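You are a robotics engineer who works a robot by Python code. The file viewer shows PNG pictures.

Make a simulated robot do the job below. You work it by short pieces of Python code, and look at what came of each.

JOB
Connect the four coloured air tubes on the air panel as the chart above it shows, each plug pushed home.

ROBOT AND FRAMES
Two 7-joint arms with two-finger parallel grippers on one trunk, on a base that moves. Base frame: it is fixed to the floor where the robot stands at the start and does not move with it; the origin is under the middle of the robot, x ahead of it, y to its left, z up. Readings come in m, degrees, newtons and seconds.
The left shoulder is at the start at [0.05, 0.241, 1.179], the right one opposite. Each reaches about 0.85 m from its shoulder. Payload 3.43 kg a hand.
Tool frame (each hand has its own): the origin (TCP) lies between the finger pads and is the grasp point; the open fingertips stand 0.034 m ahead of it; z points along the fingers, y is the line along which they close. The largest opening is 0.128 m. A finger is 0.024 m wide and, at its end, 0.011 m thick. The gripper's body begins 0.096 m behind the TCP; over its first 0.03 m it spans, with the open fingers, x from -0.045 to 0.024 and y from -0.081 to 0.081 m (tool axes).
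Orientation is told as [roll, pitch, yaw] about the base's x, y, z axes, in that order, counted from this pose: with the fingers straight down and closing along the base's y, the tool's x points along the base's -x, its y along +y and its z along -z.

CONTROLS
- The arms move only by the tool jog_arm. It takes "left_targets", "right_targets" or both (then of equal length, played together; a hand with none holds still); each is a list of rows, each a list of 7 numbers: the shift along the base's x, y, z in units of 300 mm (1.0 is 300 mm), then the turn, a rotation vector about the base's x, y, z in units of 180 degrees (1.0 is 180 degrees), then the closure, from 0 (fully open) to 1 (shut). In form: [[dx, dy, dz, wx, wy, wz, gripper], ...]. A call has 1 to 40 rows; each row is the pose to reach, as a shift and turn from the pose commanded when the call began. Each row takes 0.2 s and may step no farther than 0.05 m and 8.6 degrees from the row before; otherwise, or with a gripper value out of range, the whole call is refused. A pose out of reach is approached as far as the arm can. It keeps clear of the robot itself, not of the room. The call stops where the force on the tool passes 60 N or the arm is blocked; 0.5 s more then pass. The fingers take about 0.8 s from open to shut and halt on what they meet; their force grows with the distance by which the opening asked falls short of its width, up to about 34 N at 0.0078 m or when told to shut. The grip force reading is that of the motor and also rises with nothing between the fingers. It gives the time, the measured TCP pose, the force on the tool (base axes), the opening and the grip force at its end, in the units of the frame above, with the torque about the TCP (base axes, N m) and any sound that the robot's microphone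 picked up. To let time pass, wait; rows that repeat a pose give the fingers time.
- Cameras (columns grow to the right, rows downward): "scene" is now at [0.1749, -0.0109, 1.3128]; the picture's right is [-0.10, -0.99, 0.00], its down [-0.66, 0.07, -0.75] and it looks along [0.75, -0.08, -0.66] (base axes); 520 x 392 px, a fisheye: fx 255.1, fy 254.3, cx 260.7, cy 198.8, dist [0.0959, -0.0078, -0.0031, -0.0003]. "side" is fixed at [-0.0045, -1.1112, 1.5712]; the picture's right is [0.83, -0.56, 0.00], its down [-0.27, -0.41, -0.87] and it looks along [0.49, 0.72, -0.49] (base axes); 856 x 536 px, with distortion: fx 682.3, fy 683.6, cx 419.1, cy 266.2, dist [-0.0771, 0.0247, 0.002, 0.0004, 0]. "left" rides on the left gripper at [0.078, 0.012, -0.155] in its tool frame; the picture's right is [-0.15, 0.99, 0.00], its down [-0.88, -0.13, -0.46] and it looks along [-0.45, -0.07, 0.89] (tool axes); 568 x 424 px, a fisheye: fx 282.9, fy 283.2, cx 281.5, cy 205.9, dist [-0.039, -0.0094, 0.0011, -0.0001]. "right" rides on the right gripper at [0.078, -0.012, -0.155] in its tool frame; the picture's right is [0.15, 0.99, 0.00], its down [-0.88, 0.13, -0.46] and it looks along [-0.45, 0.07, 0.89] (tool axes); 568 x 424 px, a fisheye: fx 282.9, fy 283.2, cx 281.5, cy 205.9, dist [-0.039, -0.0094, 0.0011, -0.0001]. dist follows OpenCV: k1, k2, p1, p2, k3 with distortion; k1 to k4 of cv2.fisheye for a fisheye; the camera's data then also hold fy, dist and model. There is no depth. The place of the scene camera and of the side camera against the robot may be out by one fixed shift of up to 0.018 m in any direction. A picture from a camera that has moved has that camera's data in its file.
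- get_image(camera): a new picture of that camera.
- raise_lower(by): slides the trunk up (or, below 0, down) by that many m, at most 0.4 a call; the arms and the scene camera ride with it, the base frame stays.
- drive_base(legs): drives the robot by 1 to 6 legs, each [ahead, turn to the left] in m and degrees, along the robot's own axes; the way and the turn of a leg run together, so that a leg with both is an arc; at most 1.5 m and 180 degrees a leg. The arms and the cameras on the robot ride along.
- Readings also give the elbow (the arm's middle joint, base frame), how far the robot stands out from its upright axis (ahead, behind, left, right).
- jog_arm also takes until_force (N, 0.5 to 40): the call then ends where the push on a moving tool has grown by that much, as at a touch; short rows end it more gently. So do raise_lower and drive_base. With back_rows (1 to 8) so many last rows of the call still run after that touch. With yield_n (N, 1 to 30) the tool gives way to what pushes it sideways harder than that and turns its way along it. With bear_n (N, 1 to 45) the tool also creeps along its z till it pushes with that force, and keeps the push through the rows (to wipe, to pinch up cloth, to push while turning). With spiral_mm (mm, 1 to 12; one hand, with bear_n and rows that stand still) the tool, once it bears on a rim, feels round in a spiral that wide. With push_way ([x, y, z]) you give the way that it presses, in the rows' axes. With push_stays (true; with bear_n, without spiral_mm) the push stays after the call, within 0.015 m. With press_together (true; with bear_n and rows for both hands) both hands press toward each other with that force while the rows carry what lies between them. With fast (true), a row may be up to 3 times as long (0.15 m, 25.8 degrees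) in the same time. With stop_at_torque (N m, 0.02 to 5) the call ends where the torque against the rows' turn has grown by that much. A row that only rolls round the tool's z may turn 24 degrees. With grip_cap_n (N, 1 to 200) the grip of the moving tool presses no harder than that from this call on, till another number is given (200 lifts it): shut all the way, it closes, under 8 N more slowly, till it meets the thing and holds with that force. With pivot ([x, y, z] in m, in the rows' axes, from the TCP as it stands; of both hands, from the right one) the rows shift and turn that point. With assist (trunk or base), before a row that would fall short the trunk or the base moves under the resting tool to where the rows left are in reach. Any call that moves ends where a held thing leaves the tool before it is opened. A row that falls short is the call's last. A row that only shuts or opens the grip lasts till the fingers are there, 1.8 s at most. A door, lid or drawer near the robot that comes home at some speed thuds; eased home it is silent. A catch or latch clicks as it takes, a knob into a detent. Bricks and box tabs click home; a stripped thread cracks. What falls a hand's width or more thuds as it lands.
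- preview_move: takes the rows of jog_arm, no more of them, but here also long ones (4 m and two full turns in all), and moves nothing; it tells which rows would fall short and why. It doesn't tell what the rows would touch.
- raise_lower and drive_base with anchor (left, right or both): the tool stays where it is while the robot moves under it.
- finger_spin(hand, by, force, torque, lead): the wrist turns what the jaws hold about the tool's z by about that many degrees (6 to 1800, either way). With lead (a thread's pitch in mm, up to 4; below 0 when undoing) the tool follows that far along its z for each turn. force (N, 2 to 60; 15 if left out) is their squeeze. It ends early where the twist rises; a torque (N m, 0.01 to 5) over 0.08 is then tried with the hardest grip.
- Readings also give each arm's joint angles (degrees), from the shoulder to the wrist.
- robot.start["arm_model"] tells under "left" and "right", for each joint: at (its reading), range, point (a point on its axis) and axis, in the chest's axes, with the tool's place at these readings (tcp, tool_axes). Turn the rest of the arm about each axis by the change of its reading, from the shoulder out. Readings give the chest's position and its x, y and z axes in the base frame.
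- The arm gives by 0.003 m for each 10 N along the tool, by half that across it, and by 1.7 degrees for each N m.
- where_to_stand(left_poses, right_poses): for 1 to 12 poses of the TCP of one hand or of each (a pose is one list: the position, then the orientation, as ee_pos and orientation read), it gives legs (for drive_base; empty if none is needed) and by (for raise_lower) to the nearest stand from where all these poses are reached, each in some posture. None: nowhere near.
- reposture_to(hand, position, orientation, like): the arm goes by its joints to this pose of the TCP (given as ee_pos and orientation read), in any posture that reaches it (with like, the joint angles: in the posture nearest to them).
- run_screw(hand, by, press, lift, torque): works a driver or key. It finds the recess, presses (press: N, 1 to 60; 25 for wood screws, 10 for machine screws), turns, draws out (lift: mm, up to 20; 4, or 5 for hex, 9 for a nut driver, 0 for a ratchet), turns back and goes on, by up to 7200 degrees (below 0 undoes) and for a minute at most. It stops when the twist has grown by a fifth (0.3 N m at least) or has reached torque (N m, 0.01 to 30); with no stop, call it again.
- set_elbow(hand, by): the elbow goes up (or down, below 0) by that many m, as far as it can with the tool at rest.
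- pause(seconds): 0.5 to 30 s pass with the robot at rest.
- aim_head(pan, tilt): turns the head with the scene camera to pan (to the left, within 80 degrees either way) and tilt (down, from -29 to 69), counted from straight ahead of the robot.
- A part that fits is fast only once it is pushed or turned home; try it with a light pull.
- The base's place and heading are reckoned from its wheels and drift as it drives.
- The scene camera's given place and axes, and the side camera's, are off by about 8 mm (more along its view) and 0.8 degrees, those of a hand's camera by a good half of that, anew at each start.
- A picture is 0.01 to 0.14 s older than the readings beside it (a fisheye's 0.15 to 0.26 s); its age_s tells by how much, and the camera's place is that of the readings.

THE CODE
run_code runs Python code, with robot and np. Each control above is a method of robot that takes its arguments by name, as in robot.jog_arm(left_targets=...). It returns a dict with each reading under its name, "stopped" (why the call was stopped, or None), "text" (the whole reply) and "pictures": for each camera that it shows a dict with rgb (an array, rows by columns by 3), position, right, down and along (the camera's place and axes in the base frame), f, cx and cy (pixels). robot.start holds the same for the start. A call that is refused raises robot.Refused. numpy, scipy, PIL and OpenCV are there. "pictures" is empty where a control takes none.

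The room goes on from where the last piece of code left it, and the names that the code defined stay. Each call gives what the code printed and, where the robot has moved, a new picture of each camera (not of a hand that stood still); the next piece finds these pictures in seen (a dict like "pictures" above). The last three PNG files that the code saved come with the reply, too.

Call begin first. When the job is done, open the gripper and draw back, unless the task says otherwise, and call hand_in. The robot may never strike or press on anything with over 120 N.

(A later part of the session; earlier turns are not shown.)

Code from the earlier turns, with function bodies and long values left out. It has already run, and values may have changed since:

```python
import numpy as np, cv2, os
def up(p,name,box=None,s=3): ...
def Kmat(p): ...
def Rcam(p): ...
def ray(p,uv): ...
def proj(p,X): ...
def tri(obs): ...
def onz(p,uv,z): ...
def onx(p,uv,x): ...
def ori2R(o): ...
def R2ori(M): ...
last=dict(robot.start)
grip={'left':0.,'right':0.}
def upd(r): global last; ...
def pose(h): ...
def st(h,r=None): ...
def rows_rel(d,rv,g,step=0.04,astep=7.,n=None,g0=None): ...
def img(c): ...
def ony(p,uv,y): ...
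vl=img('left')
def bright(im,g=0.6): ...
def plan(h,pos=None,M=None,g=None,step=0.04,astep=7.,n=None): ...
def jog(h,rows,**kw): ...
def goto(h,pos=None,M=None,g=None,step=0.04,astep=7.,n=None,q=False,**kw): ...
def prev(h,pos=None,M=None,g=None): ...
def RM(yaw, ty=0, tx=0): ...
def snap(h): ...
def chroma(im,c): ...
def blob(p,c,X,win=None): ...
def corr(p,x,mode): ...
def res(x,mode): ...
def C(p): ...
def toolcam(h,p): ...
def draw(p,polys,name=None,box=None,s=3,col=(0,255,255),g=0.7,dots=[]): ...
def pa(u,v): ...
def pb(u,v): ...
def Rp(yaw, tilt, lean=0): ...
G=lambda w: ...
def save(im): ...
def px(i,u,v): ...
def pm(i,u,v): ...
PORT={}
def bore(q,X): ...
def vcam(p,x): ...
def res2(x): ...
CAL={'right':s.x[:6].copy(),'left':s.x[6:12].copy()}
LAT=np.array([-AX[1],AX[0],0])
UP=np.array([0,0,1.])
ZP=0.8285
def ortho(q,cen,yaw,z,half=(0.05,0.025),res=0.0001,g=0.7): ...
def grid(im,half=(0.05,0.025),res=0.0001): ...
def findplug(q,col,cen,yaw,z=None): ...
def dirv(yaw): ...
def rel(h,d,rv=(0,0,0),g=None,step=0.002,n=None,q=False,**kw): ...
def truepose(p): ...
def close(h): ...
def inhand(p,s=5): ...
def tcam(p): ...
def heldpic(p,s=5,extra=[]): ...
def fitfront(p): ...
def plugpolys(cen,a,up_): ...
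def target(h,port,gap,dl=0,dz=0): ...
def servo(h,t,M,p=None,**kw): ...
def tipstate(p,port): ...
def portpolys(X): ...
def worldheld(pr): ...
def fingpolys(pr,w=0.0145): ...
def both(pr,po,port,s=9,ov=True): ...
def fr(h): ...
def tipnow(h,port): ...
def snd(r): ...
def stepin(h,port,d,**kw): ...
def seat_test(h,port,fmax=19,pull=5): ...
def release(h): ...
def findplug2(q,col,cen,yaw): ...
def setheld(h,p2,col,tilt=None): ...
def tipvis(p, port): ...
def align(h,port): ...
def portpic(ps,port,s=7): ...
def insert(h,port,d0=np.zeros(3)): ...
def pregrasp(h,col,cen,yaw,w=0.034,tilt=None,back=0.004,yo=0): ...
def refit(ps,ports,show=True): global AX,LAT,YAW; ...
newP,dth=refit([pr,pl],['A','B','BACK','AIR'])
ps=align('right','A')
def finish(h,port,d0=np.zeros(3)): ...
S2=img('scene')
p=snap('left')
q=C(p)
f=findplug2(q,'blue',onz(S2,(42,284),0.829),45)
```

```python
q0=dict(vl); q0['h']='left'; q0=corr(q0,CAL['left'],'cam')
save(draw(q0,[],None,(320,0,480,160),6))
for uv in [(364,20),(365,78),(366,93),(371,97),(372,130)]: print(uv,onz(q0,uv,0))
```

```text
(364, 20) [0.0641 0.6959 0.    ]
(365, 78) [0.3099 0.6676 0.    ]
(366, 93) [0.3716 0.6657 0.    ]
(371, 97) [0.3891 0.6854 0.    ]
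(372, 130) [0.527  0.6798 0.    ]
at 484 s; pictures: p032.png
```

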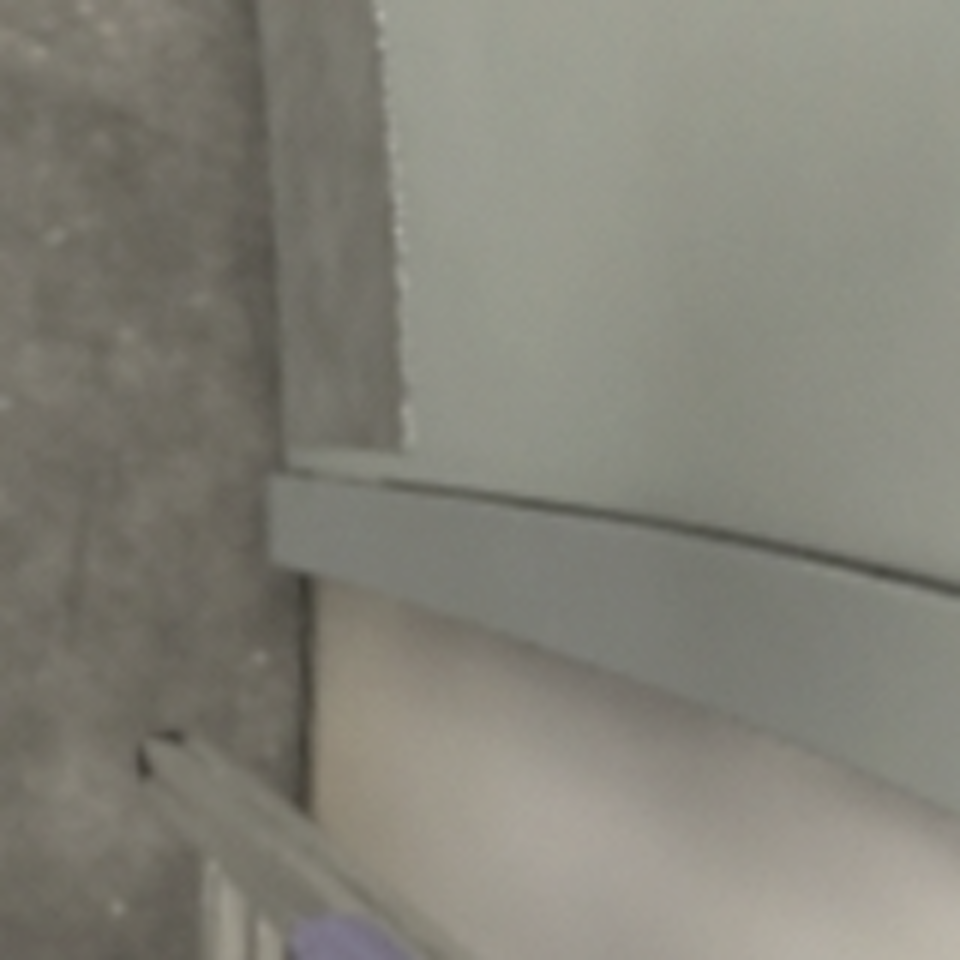

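```python
goto('left',[0.567,0.47,0.92],Rp(58,12),g=G(0.036),step=0.012,astep=4); print(last['left_joint angles'],last['left_elbow'],last['stands out'])
assert last['left_elbow'][1]<0.57
p=snap('left'); f=findplug2(C(p),'blue',[0.5726,0.483,0.83],58); print(f)
p1,cen,yw=pregrasp('left','blue',f[0],f[1]); print(last['left_elbow'])
p2=close('left'); setheld('left',p2,'blue'); print('rise during closing',(truepose(p2)[0]-truepose(p1)[0])*1000)
save(np.hstack([inhand(p1),inhand(p2),heldpic(p2)]))
```

```text
left t 486.9 pos [0.5701, 0.4708, 0.9196] ori [-0.1, -12.2, 58.0] F [0.2, 0.2, -0.1] T [0.01, 0.0, 0.01] w 0.0361 gf 0.1 stop None
[84.7, 70.7, -81.5, 106.1, -102.8, 92.5, -96.0] [0.2652, 0.5428, 1.1317] [0.511, 0.28, 0.591, 0.534]
(array([0.5728, 0.4848, 0.8295]), np.float64(58.673159543223505), array([0.0241, 0.014 ]))
left t 488.6 pos [0.5671, 0.4747, 0.8831] ori [0.2, -12.1, 58.2] F [0.4, -0.6, 0.1] T [0.02, 0.0, -0.01] w 0.034 gf 0.0 stop None
[81.7, 71.2, -84.7, 105.7, -105.3, 87.2, -95.3]
plug (array([0.5722, 0.4838, 0.8295]), np.float64(57.189653391839734), array([0.024 , 0.0141]))
left t 490.7 pos [0.5657, 0.4756, 0.8655] ori [0.1, -12.0, 57.4] F [-0.2, -0.6, 0.6] T [0.0, -0.04, 0.01] w 0.034 gf 0.2 stop None
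left t 494.4 pos [0.5665, 0.4756, 0.855] ori [0.1, -12.0, 57.4] F [0.0, 0.5, 0.1] T [-0.01, -0.02, -0.01] w 0.034 gf 0.2 stop stopped in row 16 (left hand): the force on the tool changed by as much as was asked; the commanded pose now lies on the row's line, as far along as the tool got
touch z [0.5668 0.4753 0.8555] [-0.2, -0.6, -0.4]
[0.2606, 0.5445, 1.1195]
left t 497.3 pos [0.5654, 0.4763, 0.8567] ori [0.1, -12.0, 57.4] F [0.2, 0.2, 0.4] T [0.01, 0.0, 0.0] w 0.0143 gf 30.0 stop None
front shift mm [0.8 0.4 1. ]
held centre [-2.6736  0.4    28.6335] face ahead of finger edge mm 2.411374650811404
rise during closing [-2.1861  0.7933  1.4963]
at 498 s; pictures: scene, left, side, p033.png
```

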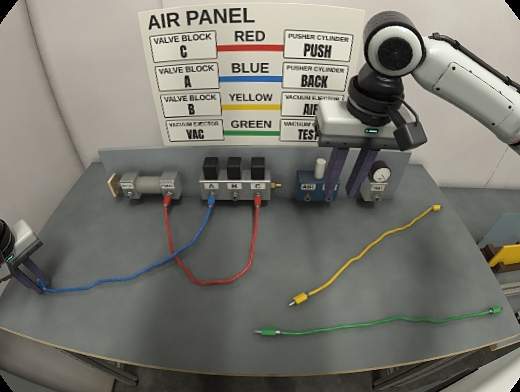

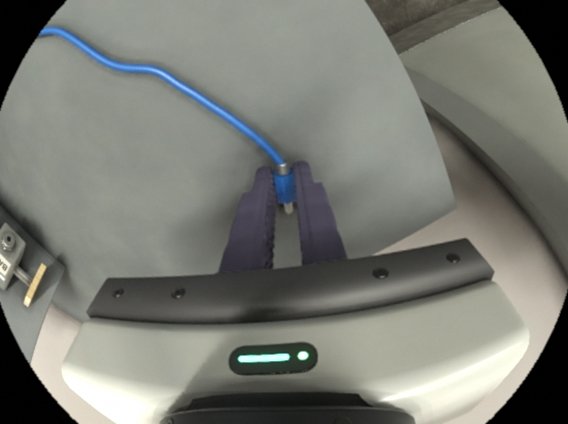

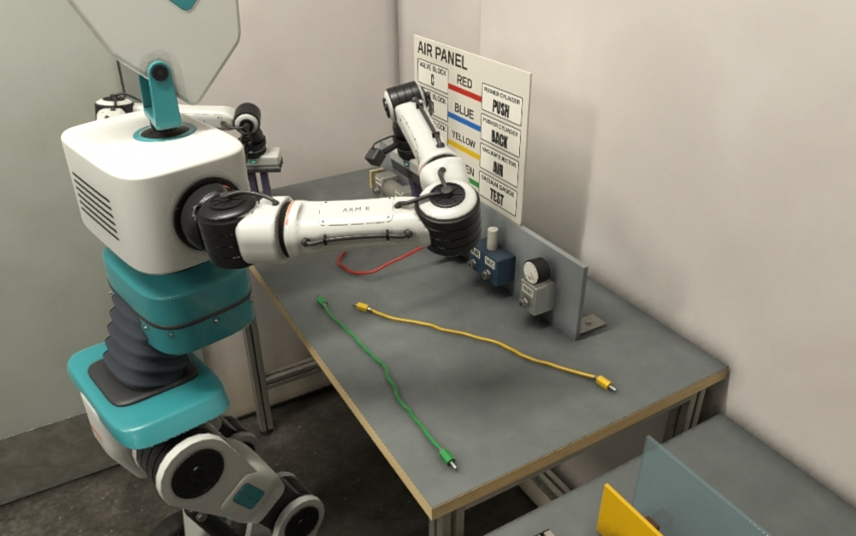

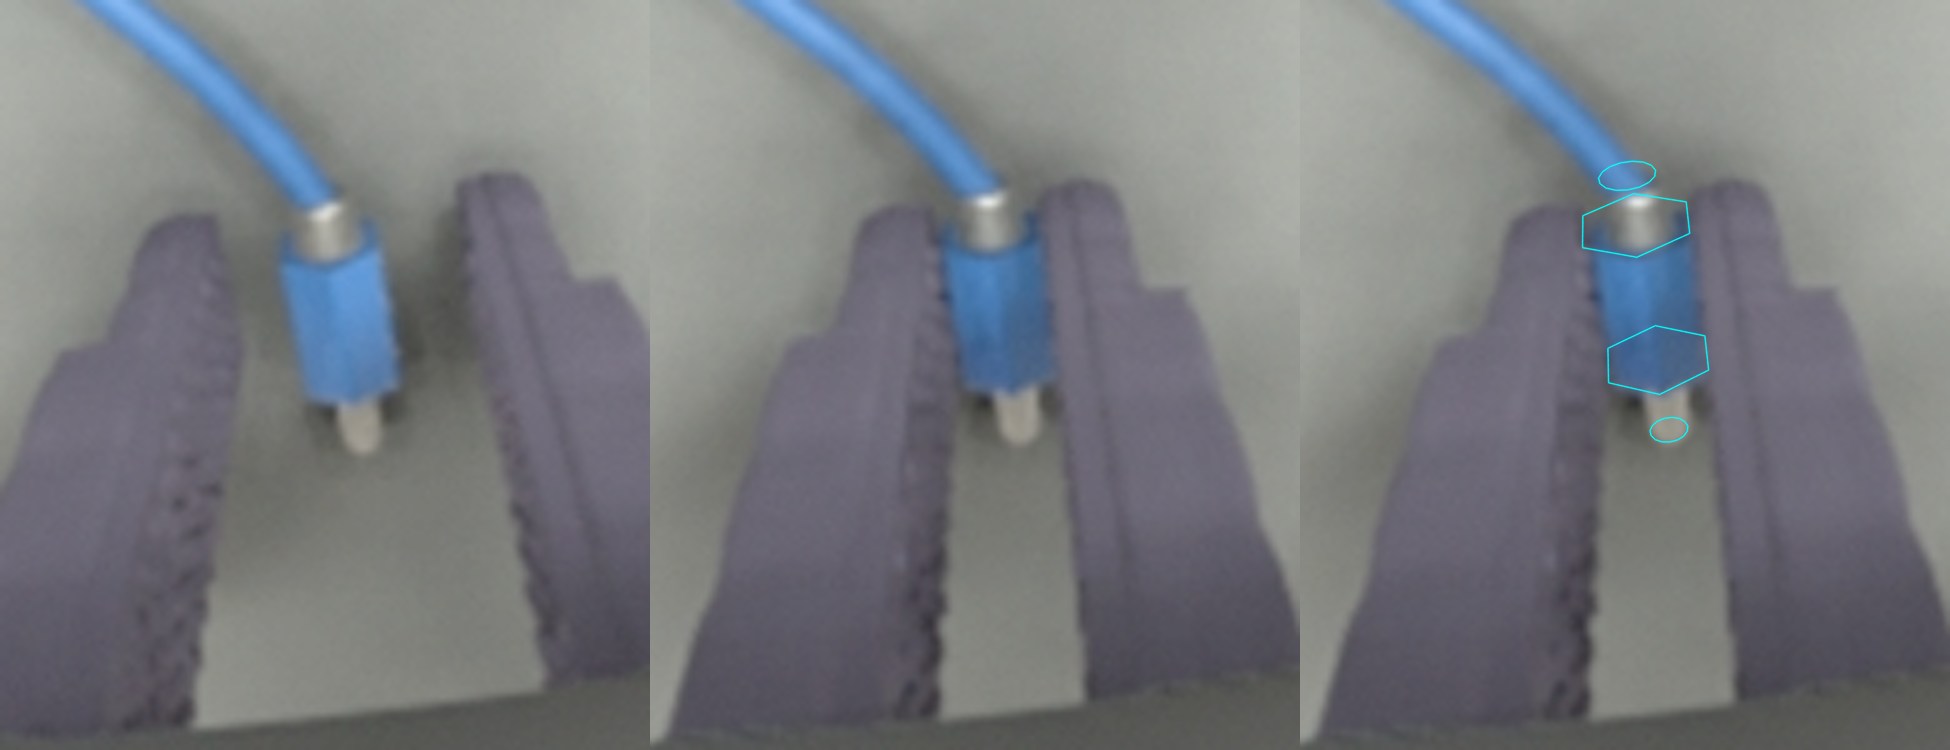

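```python
DZ=0.0008
t,M=target('left','BACK',0.03,dz=DZ); print(t)
goto('left',[0.58,0.455,0.91],step=0.012)
goto('left',[0.66,0.385,0.925],Rp(25,12),step=0.012,astep=4)
goto('left',t+[-0.01,0,0.005],M,step=0.012,astep=4)
goto('left',t,M,step=0.006); print(last['left_joint angles'])
ps=align('left','BACK'); save(portpic(ps,'BACK'))
```

```text
[0.7402 0.3115 0.9038]
left t 499.2 pos [0.5804, 0.4562, 0.9107] ori [0.1, -12.0, 57.4] F [-0.3, 0.2, -0.5] T [0.0, 0.02, 0.0] w 0.0143 gf 30.1 stop None
left t 501.4 pos [0.662, 0.3837, 0.9226] ori [0.1, -11.7, 25.1] F [-0.1, -0.3, -1.0] T [0.02, 0.01, -0.03] w 0.0143 gf 29.9 stop None
left t 503.7 pos [0.73, 0.3108, 0.9104] ori [-0.1, -12.1, -4.2] F [0.1, 0.6, 0.9] T [0.06, 0.01, -0.01] w 0.0142 gf 30.2 stop None
left t 504.5 pos [0.7386, 0.3115, 0.9044] ori [-0.1, -12.1, -4.2] F [0.1, 0.8, -1.2] T [-0.02, 0.0, 0.03] w 0.0142 gf 30.6 stop None
[84.3, 36.5, -81.7, 75.7, -100.9, 82.8, -153.9]
  by pose [-15.6   0.7  -0.3] camera correction [-0.5 -1.7 -0.4] contrast 53
  by pose [-8.5 -0.4  2.3] camera correction [-0.7 -0.3 -0.6] contrast 50
  final by pose [-4.4  1.6  0.8] [-0.1, -12.1, -4.2]
at 510 s; pictures: scene, left, side, p034.png
```

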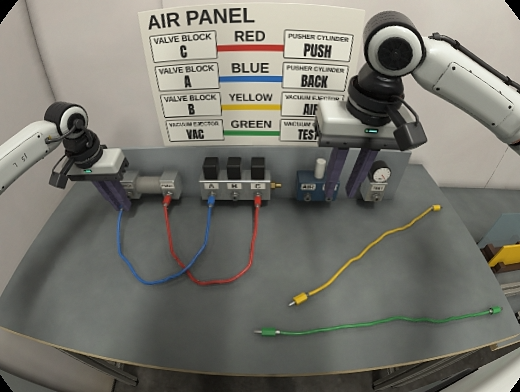

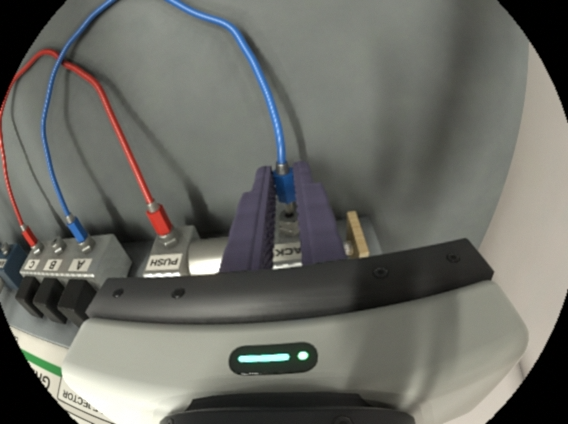

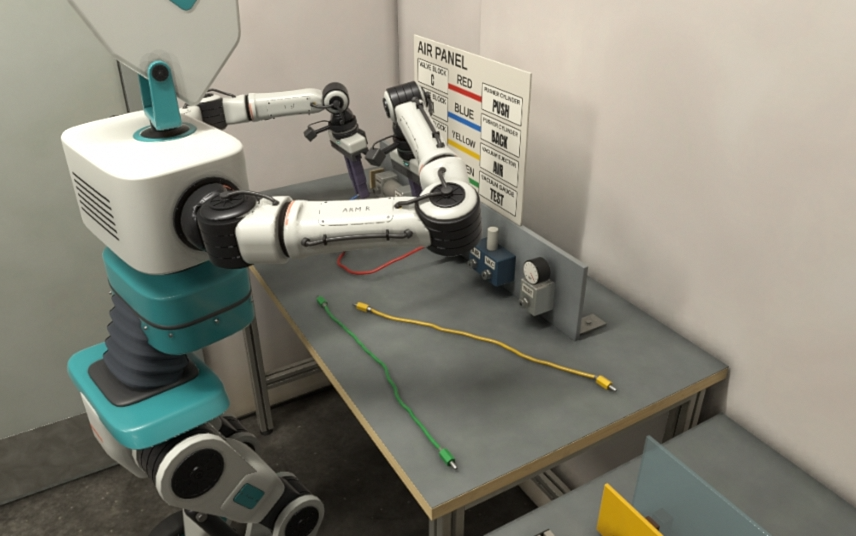

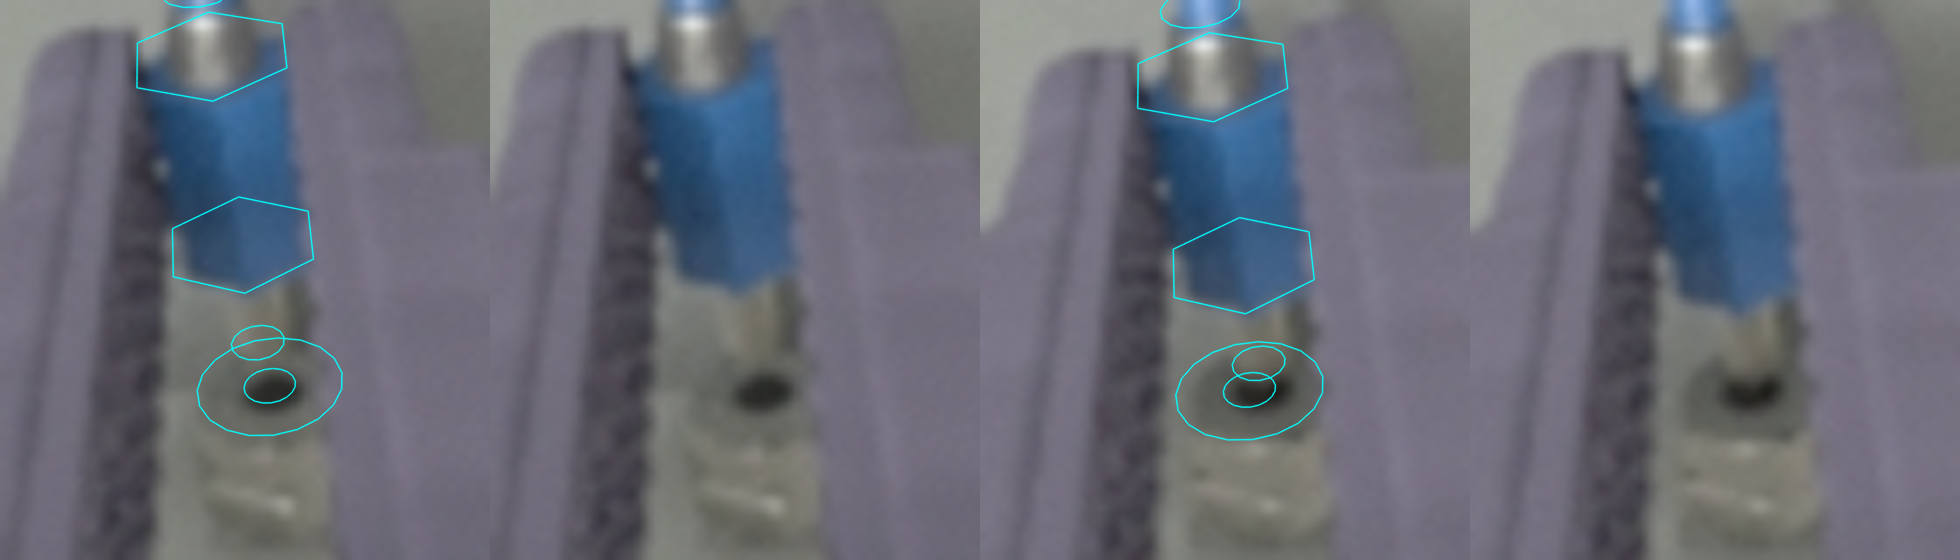

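```python
ok=finish('left','BACK',-0.0003*LAT)
```

```text
[-2.6  1.7  0.8] F [-0.4 -0.1 -0.8] T [-0.04, -0.01, 0.01] w 0.0142 [] None
[0.3 1.8 1.4] F [-1.4  0.1  0.5] T [-0.02, -0.01, -0.02] w 0.0142 [] None
[2.3 0.6 2.4] F [-3.9  0.5  4.4] T [0.01, -0.02, -0.05] w 0.0142 [] None
[3.7 1.6 2.6] F [-3.7 -1.6  2.9] T [-0.02, 0.04, -0.06] w 0.0142 [] None
[5.5 0.5 0.8] F [-3.9 -2.   2.2] T [-0.05, 0.03, -0.08] w 0.0143 [] None
[7.1 0.2 1.8] F [-6.1  0.5  1.2] T [-0.01, 0.12, 0.0] w 0.0142 [] None
[7.4 0.3 1.8] F [-6.1 -0.3  2.1] T [0.02, 0.13, 0.01] w 0.0142 [] None
[ 9.2 -0.   1.8] F [-9.1 -0.6  2.9] T [0.03, 0.18, 0.0] w 0.0142 [] None
[ 7.3 -0.1  1. ] F [-11.6  -1.4   1.5] T [-0.01, 0.32, -0.04] w 0.0142 [] None
[11.3  0.8  1.4] F [-10.4  -2.1   0.7] T [-0.05, 0.25, -0.08] w 0.0143 ['heard: snap'] None
snap
[12.9 -0.4  2.3] F [-12.8  -1.    2.2] T [-0.05, 0.26, -0.09] w 0.0143 [] None
[12.9 -0.4  2.3] F [-14.6  -1.7   1.5] T [-0.04, 0.38, -0.06] w 0.0143 [] None
[13.1 -0.3  2.4] F [-19.3  -1.4   2.2] T [-0.05, 0.43, -0.04] w 0.0143 [] None
[12.9 -0.3  2.3] F [-11.4  -0.   -0.8] T [-0.02, 0.31, -0.04] w 0.0143 [] None
[13.  -0.4  2.3] F [-3.3  0.1 -2.1] T [0.02, 0.17, -0.01] w 0.0143 [] None
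[12.9 -0.3  2.4] F [-2.8 -0.4 -2.2] T [0.01, 0.15, -0.01] w 0.0143 [] None
[12.8  0.2  2.4] F [ 3.7 -0.1 -4. ] T [-0.01, -0.06, -0.01] w 0.0143 [] None
[12.8  0.2  2.5] F [ 8.2 -0.5 -3.3] T [0.03, -0.1, 0.0] w 0.0142 [] None
[12.8  0.2  2.5] F [ 0.4 -0.7 -2.3] T [-0.03, 0.05, -0.04] w 0.0142 [] None
holds True
left t 536.2 pos [0.7543, 0.3096, 0.9755] ori [-0.1, -12.0, -4.3] F [0.6, -1.1, -0.3] T [0.02, -0.05, 0.02] w 0.0279 gf 0.0 stop None
at 536 s; pictures: scene, left, side, p035.png
```

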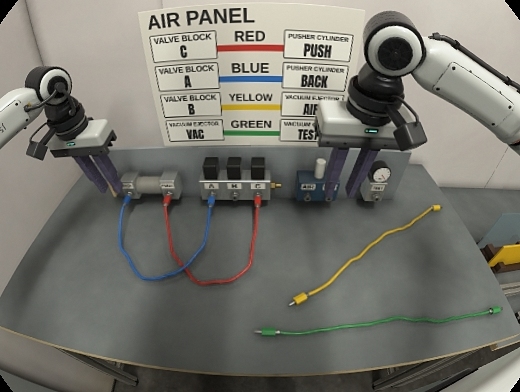

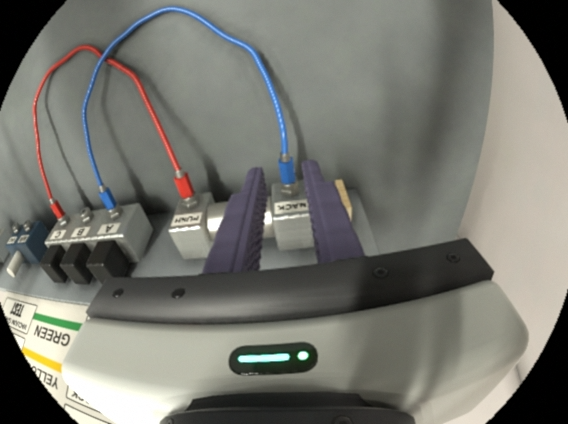

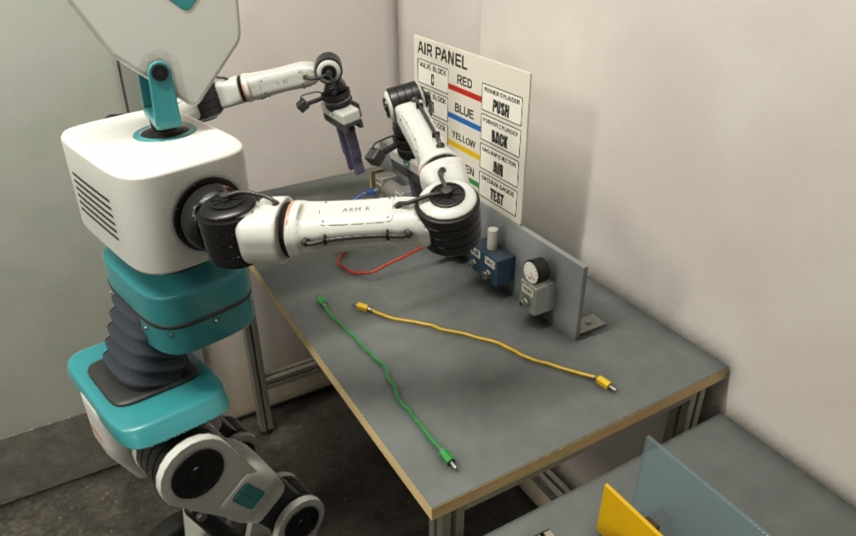

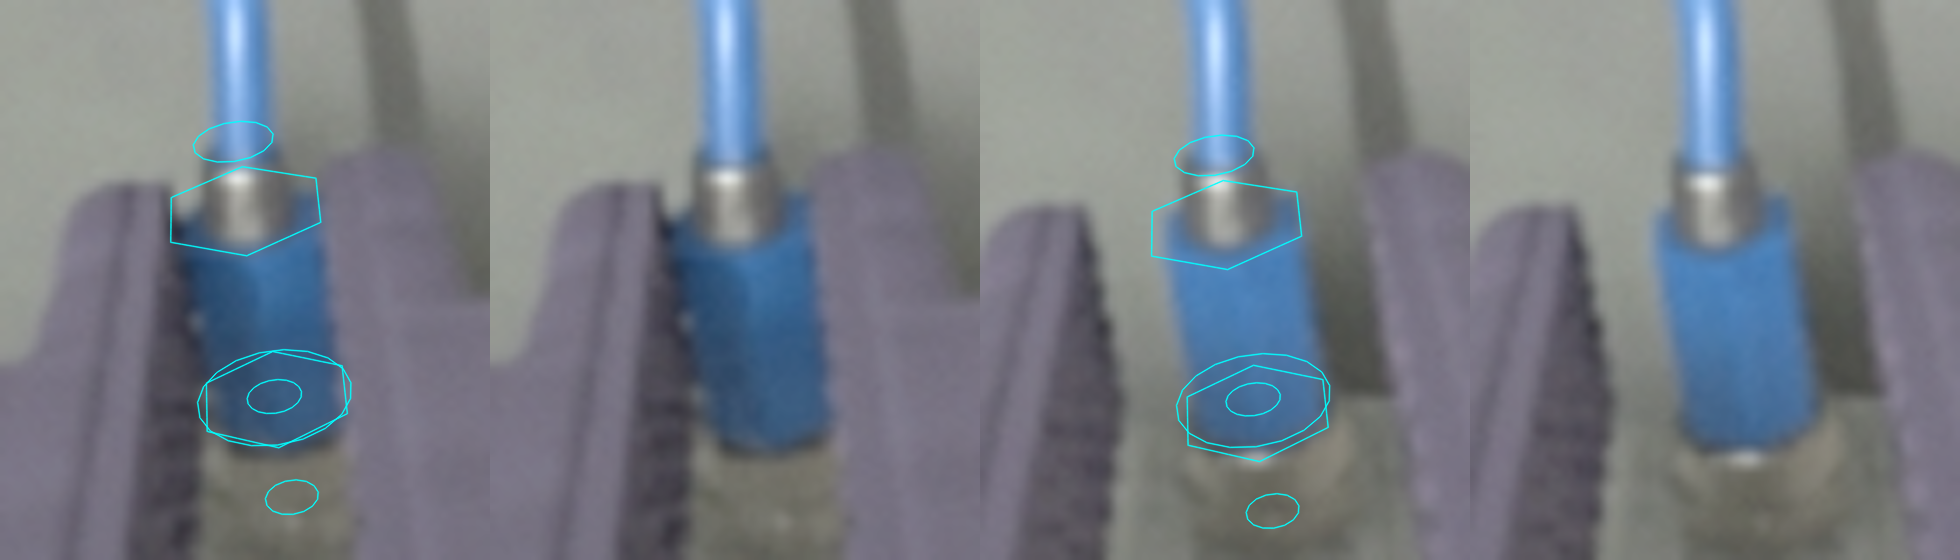

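```python
goto('left',[0.68,0.31,1.03],Rp(5,12),step=0.03); print(last['left_elbow'])
S2=img('scene'); g0=onz(S2,(301,298),0.829); print(g0)
goto('right',[0.545,-0.085,0.95],Rp(112,12),g=G(0.045),step=0.03,astep=6); print(last['right_joint angles'],last['right_elbow'])
p=snap('right'); q=C(p); f=findplug2(q,'yellow',g0,112); print(f)
if f: save(grid(ortho(q,f[0],f[1],ZP)[0]))
```

```text
left t 537.4 pos [0.6793, 0.3108, 1.0303] ori [0.2, -11.9, 4.8] F [0.3, 0.2, -0.2] T [-0.02, 0.01, -0.02] w 0.0279 gf 0.1 stop None
[0.3986, 0.4722, 1.1747]
[ 0.5569 -0.0852  0.829 ]
right t 541.7 pos [0.5428, -0.0836, 0.9502] ori [-0.2, -12.0, 112.1] F [0.0, 0.2, -0.5] T [0.0, 0.02, 0.01] w 0.0454 gf 0.1 stop None
[83.2, 48.9, -73.7, 124.3, 98.2, -91.0, -28.0] [0.5063, -0.4175, 1.1216]
(array([ 0.5411, -0.0866,  0.8295]), np.float64(119.0866598051959), array([0.0242, 0.0154]))
at 542 s; pictures: scene, right, left, side, p036.png
```

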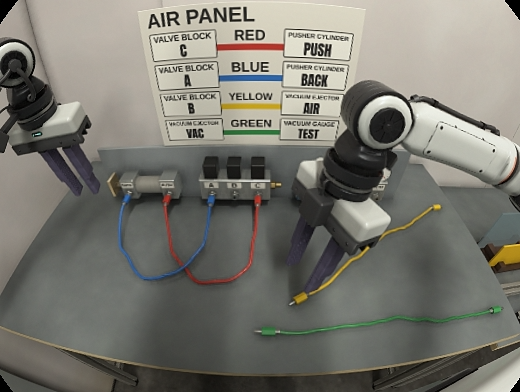

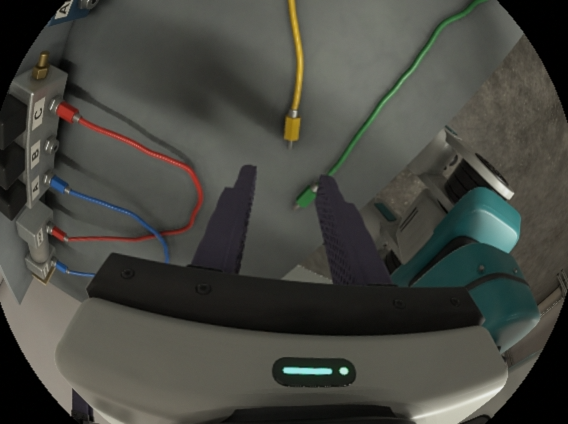

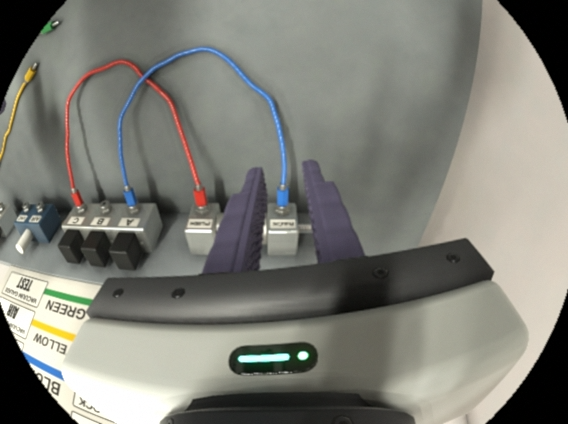

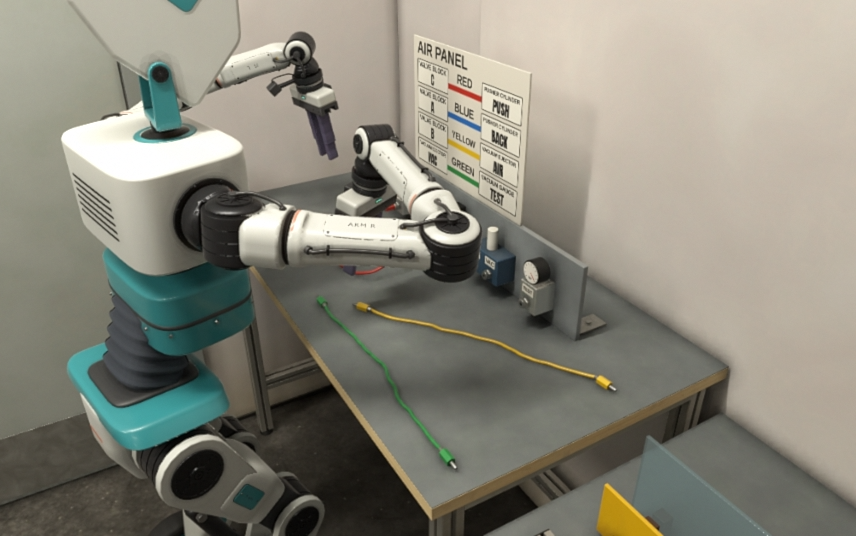

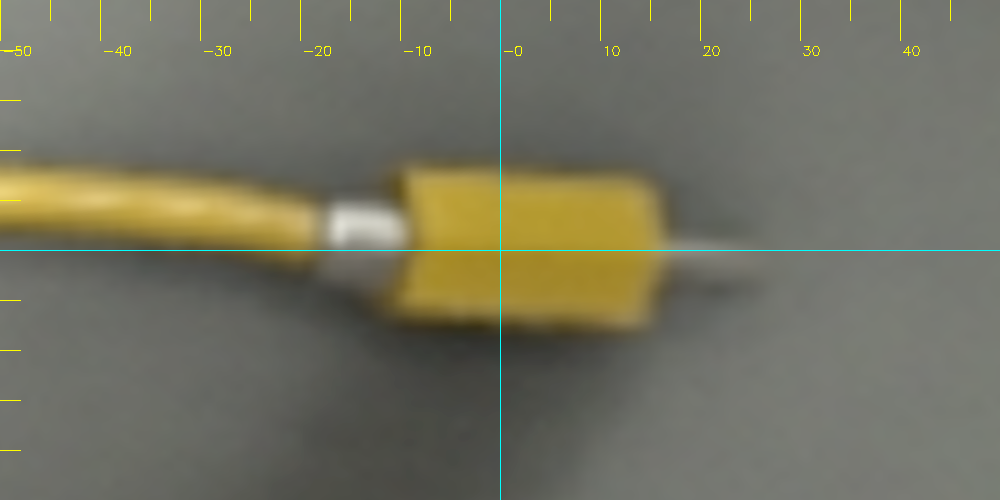

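```python
def close(h):
    g0=grip[h]
    r=jog(h,[[0,0,0.0003/0.3,0,0,0,g] for g in list(np.linspace(g0,G(0.010),7))+[1,1,1]]); st(h,r)
    return snap(h)
p1,cen,yw=pregrasp('right','yellow',f[0],116.5); print(last['right_elbow'])
p2=close('right'); setheld('right',p2,'yellow'); print('rise during closing',(truepose(p2)[0]-truepose(p1)[0])*1000)
save(np.hstack([inhand(p1),inhand(p2),heldpic(p2)]))
```

```text
right t 543.8 pos [0.5476, -0.0967, 0.8844] ori [0.3, -11.9, 116.6] F [-0.8, -0.6, -0.1] T [-0.02, 0.01, 0.01] w 0.0344 gf 0.0 stop None
[76.1, 51.4, -79.1, 123.4, 90.1, -85.4, -37.4]
plug (array([ 0.5414, -0.0885,  0.8295]), np.float64(116.33746818041327), array([0.0252, 0.0149]))
right t 545.9 pos [0.5456, -0.0969, 0.8655] ori [-0.1, -12.1, 116.3] F [-0.4, -0.1, -0.7] T [-0.01, -0.01, -0.01] w 0.0344 gf 0.0 stop None
right t 549.8 pos [0.5466, -0.0976, 0.8562] ori [-0.1, -12.1, 116.3] F [-0.2, 0.3, -0.1] T [-0.03, 0.02, 0.03] w 0.0344 gf 0.3 stop stopped in row 17 (right hand): the force on the tool changed by as much as was asked; the commanded pose now lies on the row's line, as far along as the tool got
touch z [ 0.5456 -0.0978  0.8553] [0.0, 0.5, 0.0]
[0.4895, -0.4335, 1.0786]
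right t 552.8 pos [0.5466, -0.0976, 0.8563] ori [-0.1, -12.0, 116.4] F [0.1, 0.2, -0.8] T [0.0, 0.01, 0.02] w 0.0146 gf 30.1 stop None
front shift mm [3.  2.7 3.4]
held centre [-4.9233  0.65   29.1117] face ahead of finger edge mm 4.661114132499159
rise during closing [-0.0043 -0.066   0.0574]
at 553 s; pictures: scene, right, side, p037.png
```

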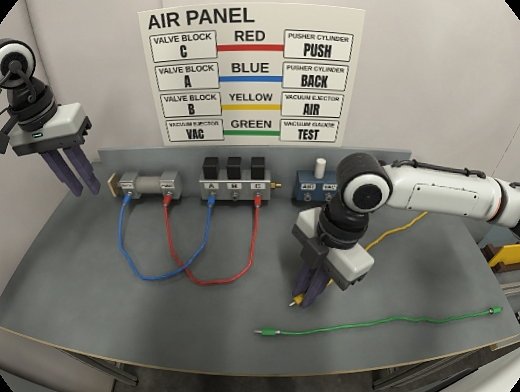

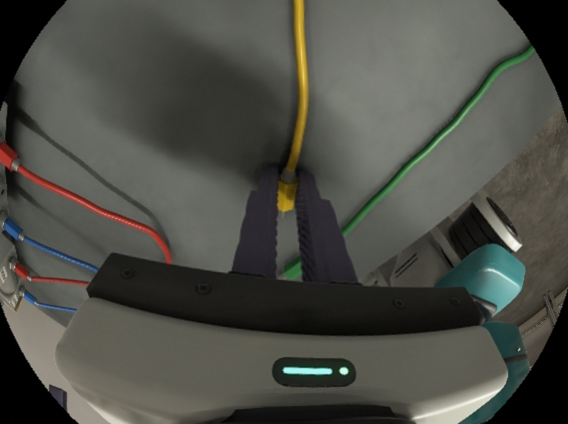

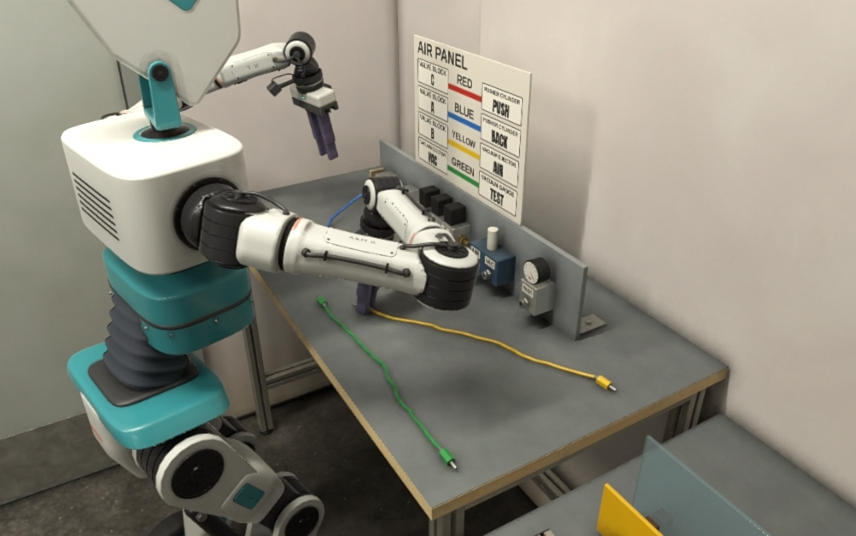

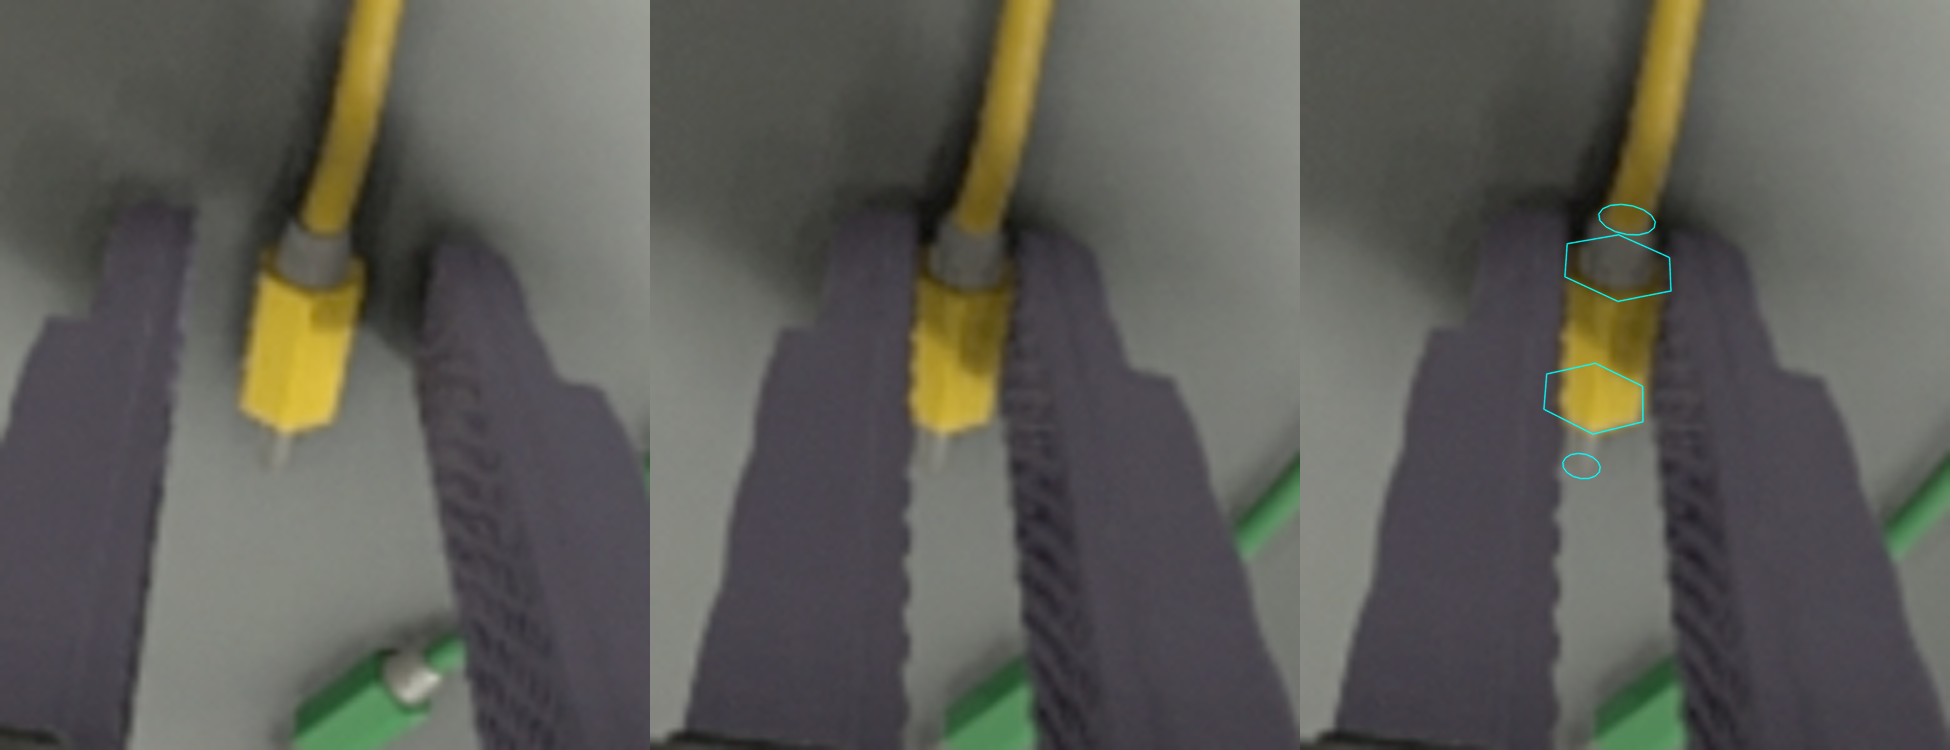

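```python
DZ=0.0007
t,M=target('right','B',0.03,dz=DZ); print(t)
goto('right',[0.54,-0.075,0.93],step=0.012)
goto('right',[0.53,0.05,0.97],Rp(90,12),step=0.012,astep=4); print(last['right_joint angles'])
goto('right',[0.64,0.045,0.97],Rp(35,12),step=0.012,astep=4)
goto('right',t+[-0.01,0,0.02],M,step=0.012,astep=4)
goto('right',t,M,step=0.006); print(last['right_joint angles'])
ps=align('right','B'); save(portpic(ps,'B'))
```

```text
[0.7175 0.0374 0.9037]
right t 555.1 pos [0.5384, -0.0746, 0.9285] ori [-0.1, -12.1, 116.2] F [0.0, -0.8, -0.2] T [0.0, 0.02, -0.04] w 0.0146 gf 30.7 stop None
right t 557.7 pos [0.5296, 0.0514, 0.9715] ori [-0.1, -12.0, 90.1] F [-0.1, -1.0, -0.3] T [0.01, 0.0, -0.01] w 0.0146 gf 30.2 stop None
[88.0, 22.5, -76.4, 114.7, 91.5, -90.7, 10.5]
right t 560.9 pos [0.6409, 0.0461, 0.9696] ori [0.0, -12.0, 35.0] F [-0.3, 0.0, 0.8] T [0.04, 0.01, 0.01] w 0.0146 gf 30.6 stop None
right t 563.5 pos [0.709, 0.0366, 0.9238] ori [-0.2, -12.3, -4.5] F [-0.8, 0.0, -0.5] T [-0.02, -0.05, 0.01] w 0.0146 gf 30.8 stop None
right t 564.6 pos [0.7172, 0.0352, 0.9027] ori [0.3, -11.8, -4.2] F [0.1, 0.5, -0.3] T [0.02, 0.03, 0.02] w 0.0146 gf 30.4 stop None
[84.6, 14.5, -84.4, 80.8, 72.6, -90.6, 78.0]
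  by pose [-15.7   0.5   1.3] camera correction [ 0.1 -1.  -0. ] contrast 37
  by pose [-9.8  1.2  0. ] camera correction [ 0.5 -1.5  0.3] contrast 38
  final by pose [-5.7  0.4  1.7] [0.2, -12.1, -4.4]
at 570 s; pictures: scene, right, side, p038.png
```

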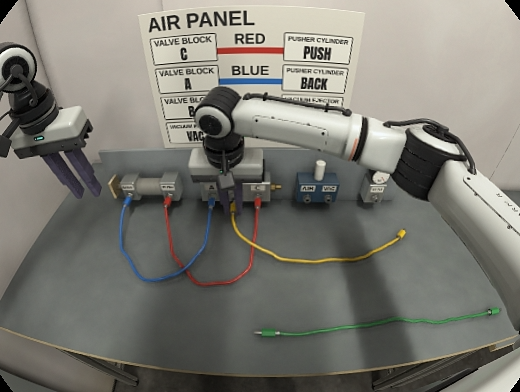

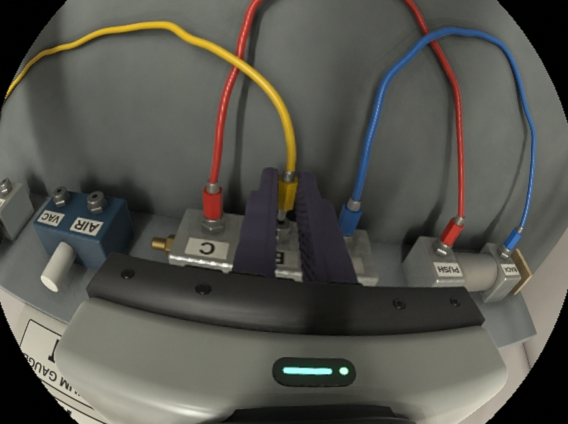

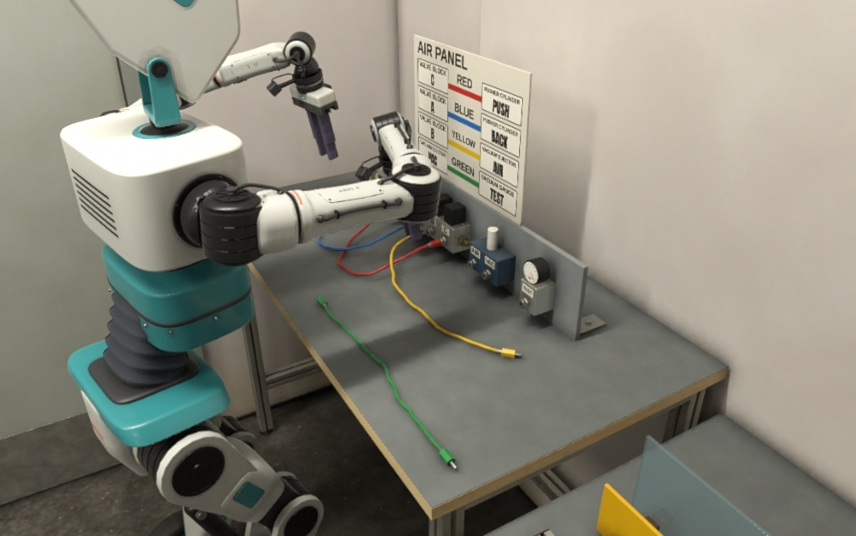

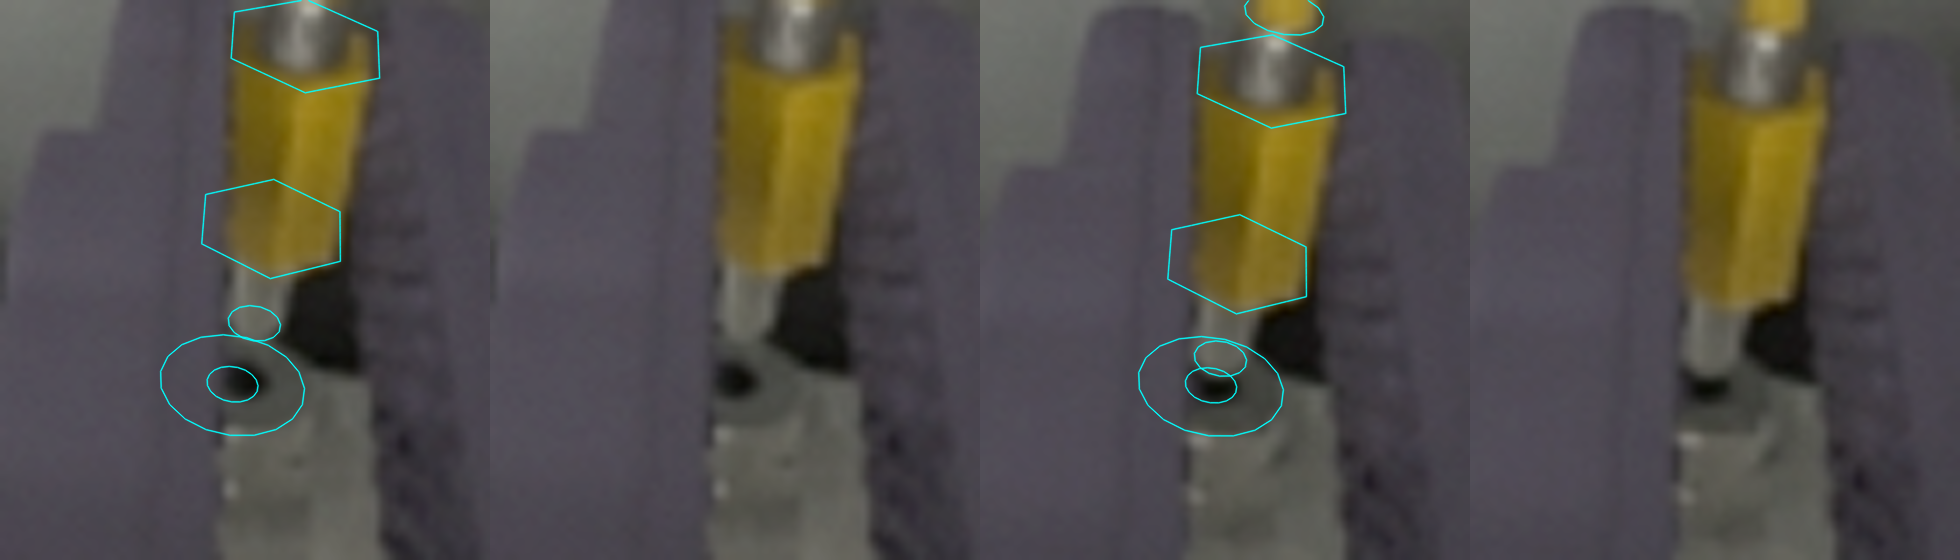

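```python
ok=finish('right','B',-0.0003*LAT-0.0002*UP)
```

```text
[-0.5  0.2  2.5] F [ 0.5 -0.7 -1.1] T [0.01, -0.01, -0.01] w 0.0146 [] None
[-0.5  0.2  0.1] F [ 0.6 -0.7  0.2] T [0.0, -0.01, 0.02] w 0.0146 [] None
[ 0.5 -0.3  1.1] F [-2.1 -1.8  1.7] T [-0.05, 0.01, -0.04] w 0.0146 [] None
[ 0.9 -0.3  1.1] F [-3.  -0.6 -1.1] T [0.01, 0.07, -0.01] w 0.0146 [] None
[2.7 0.9 1.5] F [-3.7 -0.8 -2.3] T [0.0, 0.18, -0.02] w 0.0146 [] None
[7.1 1.  0.4] F [-3.9 -0.8 -2. ] T [-0.01, 0.18, 0.02] w 0.0146 [] None
[6.5 0.9 1.9] F [-6.4 -0.3 -0.3] T [-0.03, 0.21, 0.0] w 0.0146 [] None
[ 7.2  0.4 -0.6] F [-9.6 -1.9  0.7] T [0.0, 0.27, -0.04] w 0.0146 [] None
[8.5 0.2 0.2] F [-11.9  -1.5  -0.5] T [0.0, 0.29, -0.04] w 0.0146 [] None
[9.2 1.4 0.8] F [-13.4  -2.9   0.9] T [-0.04, 0.34, -0.07] w 0.0146 [] None
[13.7  0.7  0.4] F [-9.9 -0.   0.7] T [0.03, 0.22, -0.03] w 0.0145 ['heard: snap'] None
snap
[13.7  0.8  0.3] F [-13.6  -0.1   1.6] T [0.03, 0.35, -0.01] w 0.0145 [] None
[13.7  0.7  0.3] F [-16.1  -1.4   1.8] T [-0.01, 0.39, -0.09] w 0.0145 [] None
[13.7  0.7  0.2] F [-17.1  -0.8   2. ] T [-0.01, 0.42, -0.09] w 0.0145 [] None
[13.7  0.8  0.2] F [-23.   -1.6   0.4] T [0.0, 0.53, -0.1] w 0.0145 [] None
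[12.8  0.3 -0.8] F [-18.2  -2.1   0.4] T [-0.03, 0.42, -0.05] w 0.0145 [] None
[12.9  0.3 -0.7] F [-7.3  0.7 -2.3] T [0.01, 0.27, 0.01] w 0.0145 [] None
[13.2  0.   0. ] F [-0.9  2.8 -2.6] T [0.1, 0.18, 0.07] w 0.0145 [] None
[13.2  0.2  0. ] F [ 1.4  2.7 -0.8] T [0.07, 0.06, 0.04] w 0.0145 [] None
[13.2  0.2  0. ] F [ 0.5  2.2 -1.5] T [0.06, 0.06, 0.04] w 0.0145 [] None
[13.1  0.  -0.1] F [ 5.4  3.1 -1.6] T [0.07, -0.06, 0.08] w 0.0145 [] None
[13.  0. -0.] F [ 3.8  1.8 -2.1] T [0.06, -0.08, 0.09] w 0.0145 [] None
[13.1  0.   0.1] F [ 1.3  2.2 -1.6] T [0.03, -0.03, 0.08] w 0.0145 [] None
[13.1  0.2 -0. ] F [-0.5  1.2  2.1] T [0.03, -0.06, 0.0] w 0.0145 [] None
holds True
right t 601.5 pos [0.7321, 0.0367, 0.9737] ori [0.3, -11.8, -4.4] F [0.2, 0.4, -0.5] T [0.0, 0.03, -0.01] w 0.0277 gf 0.2 stop None
at 602 s; pictures: scene, right, side, p039.png
```

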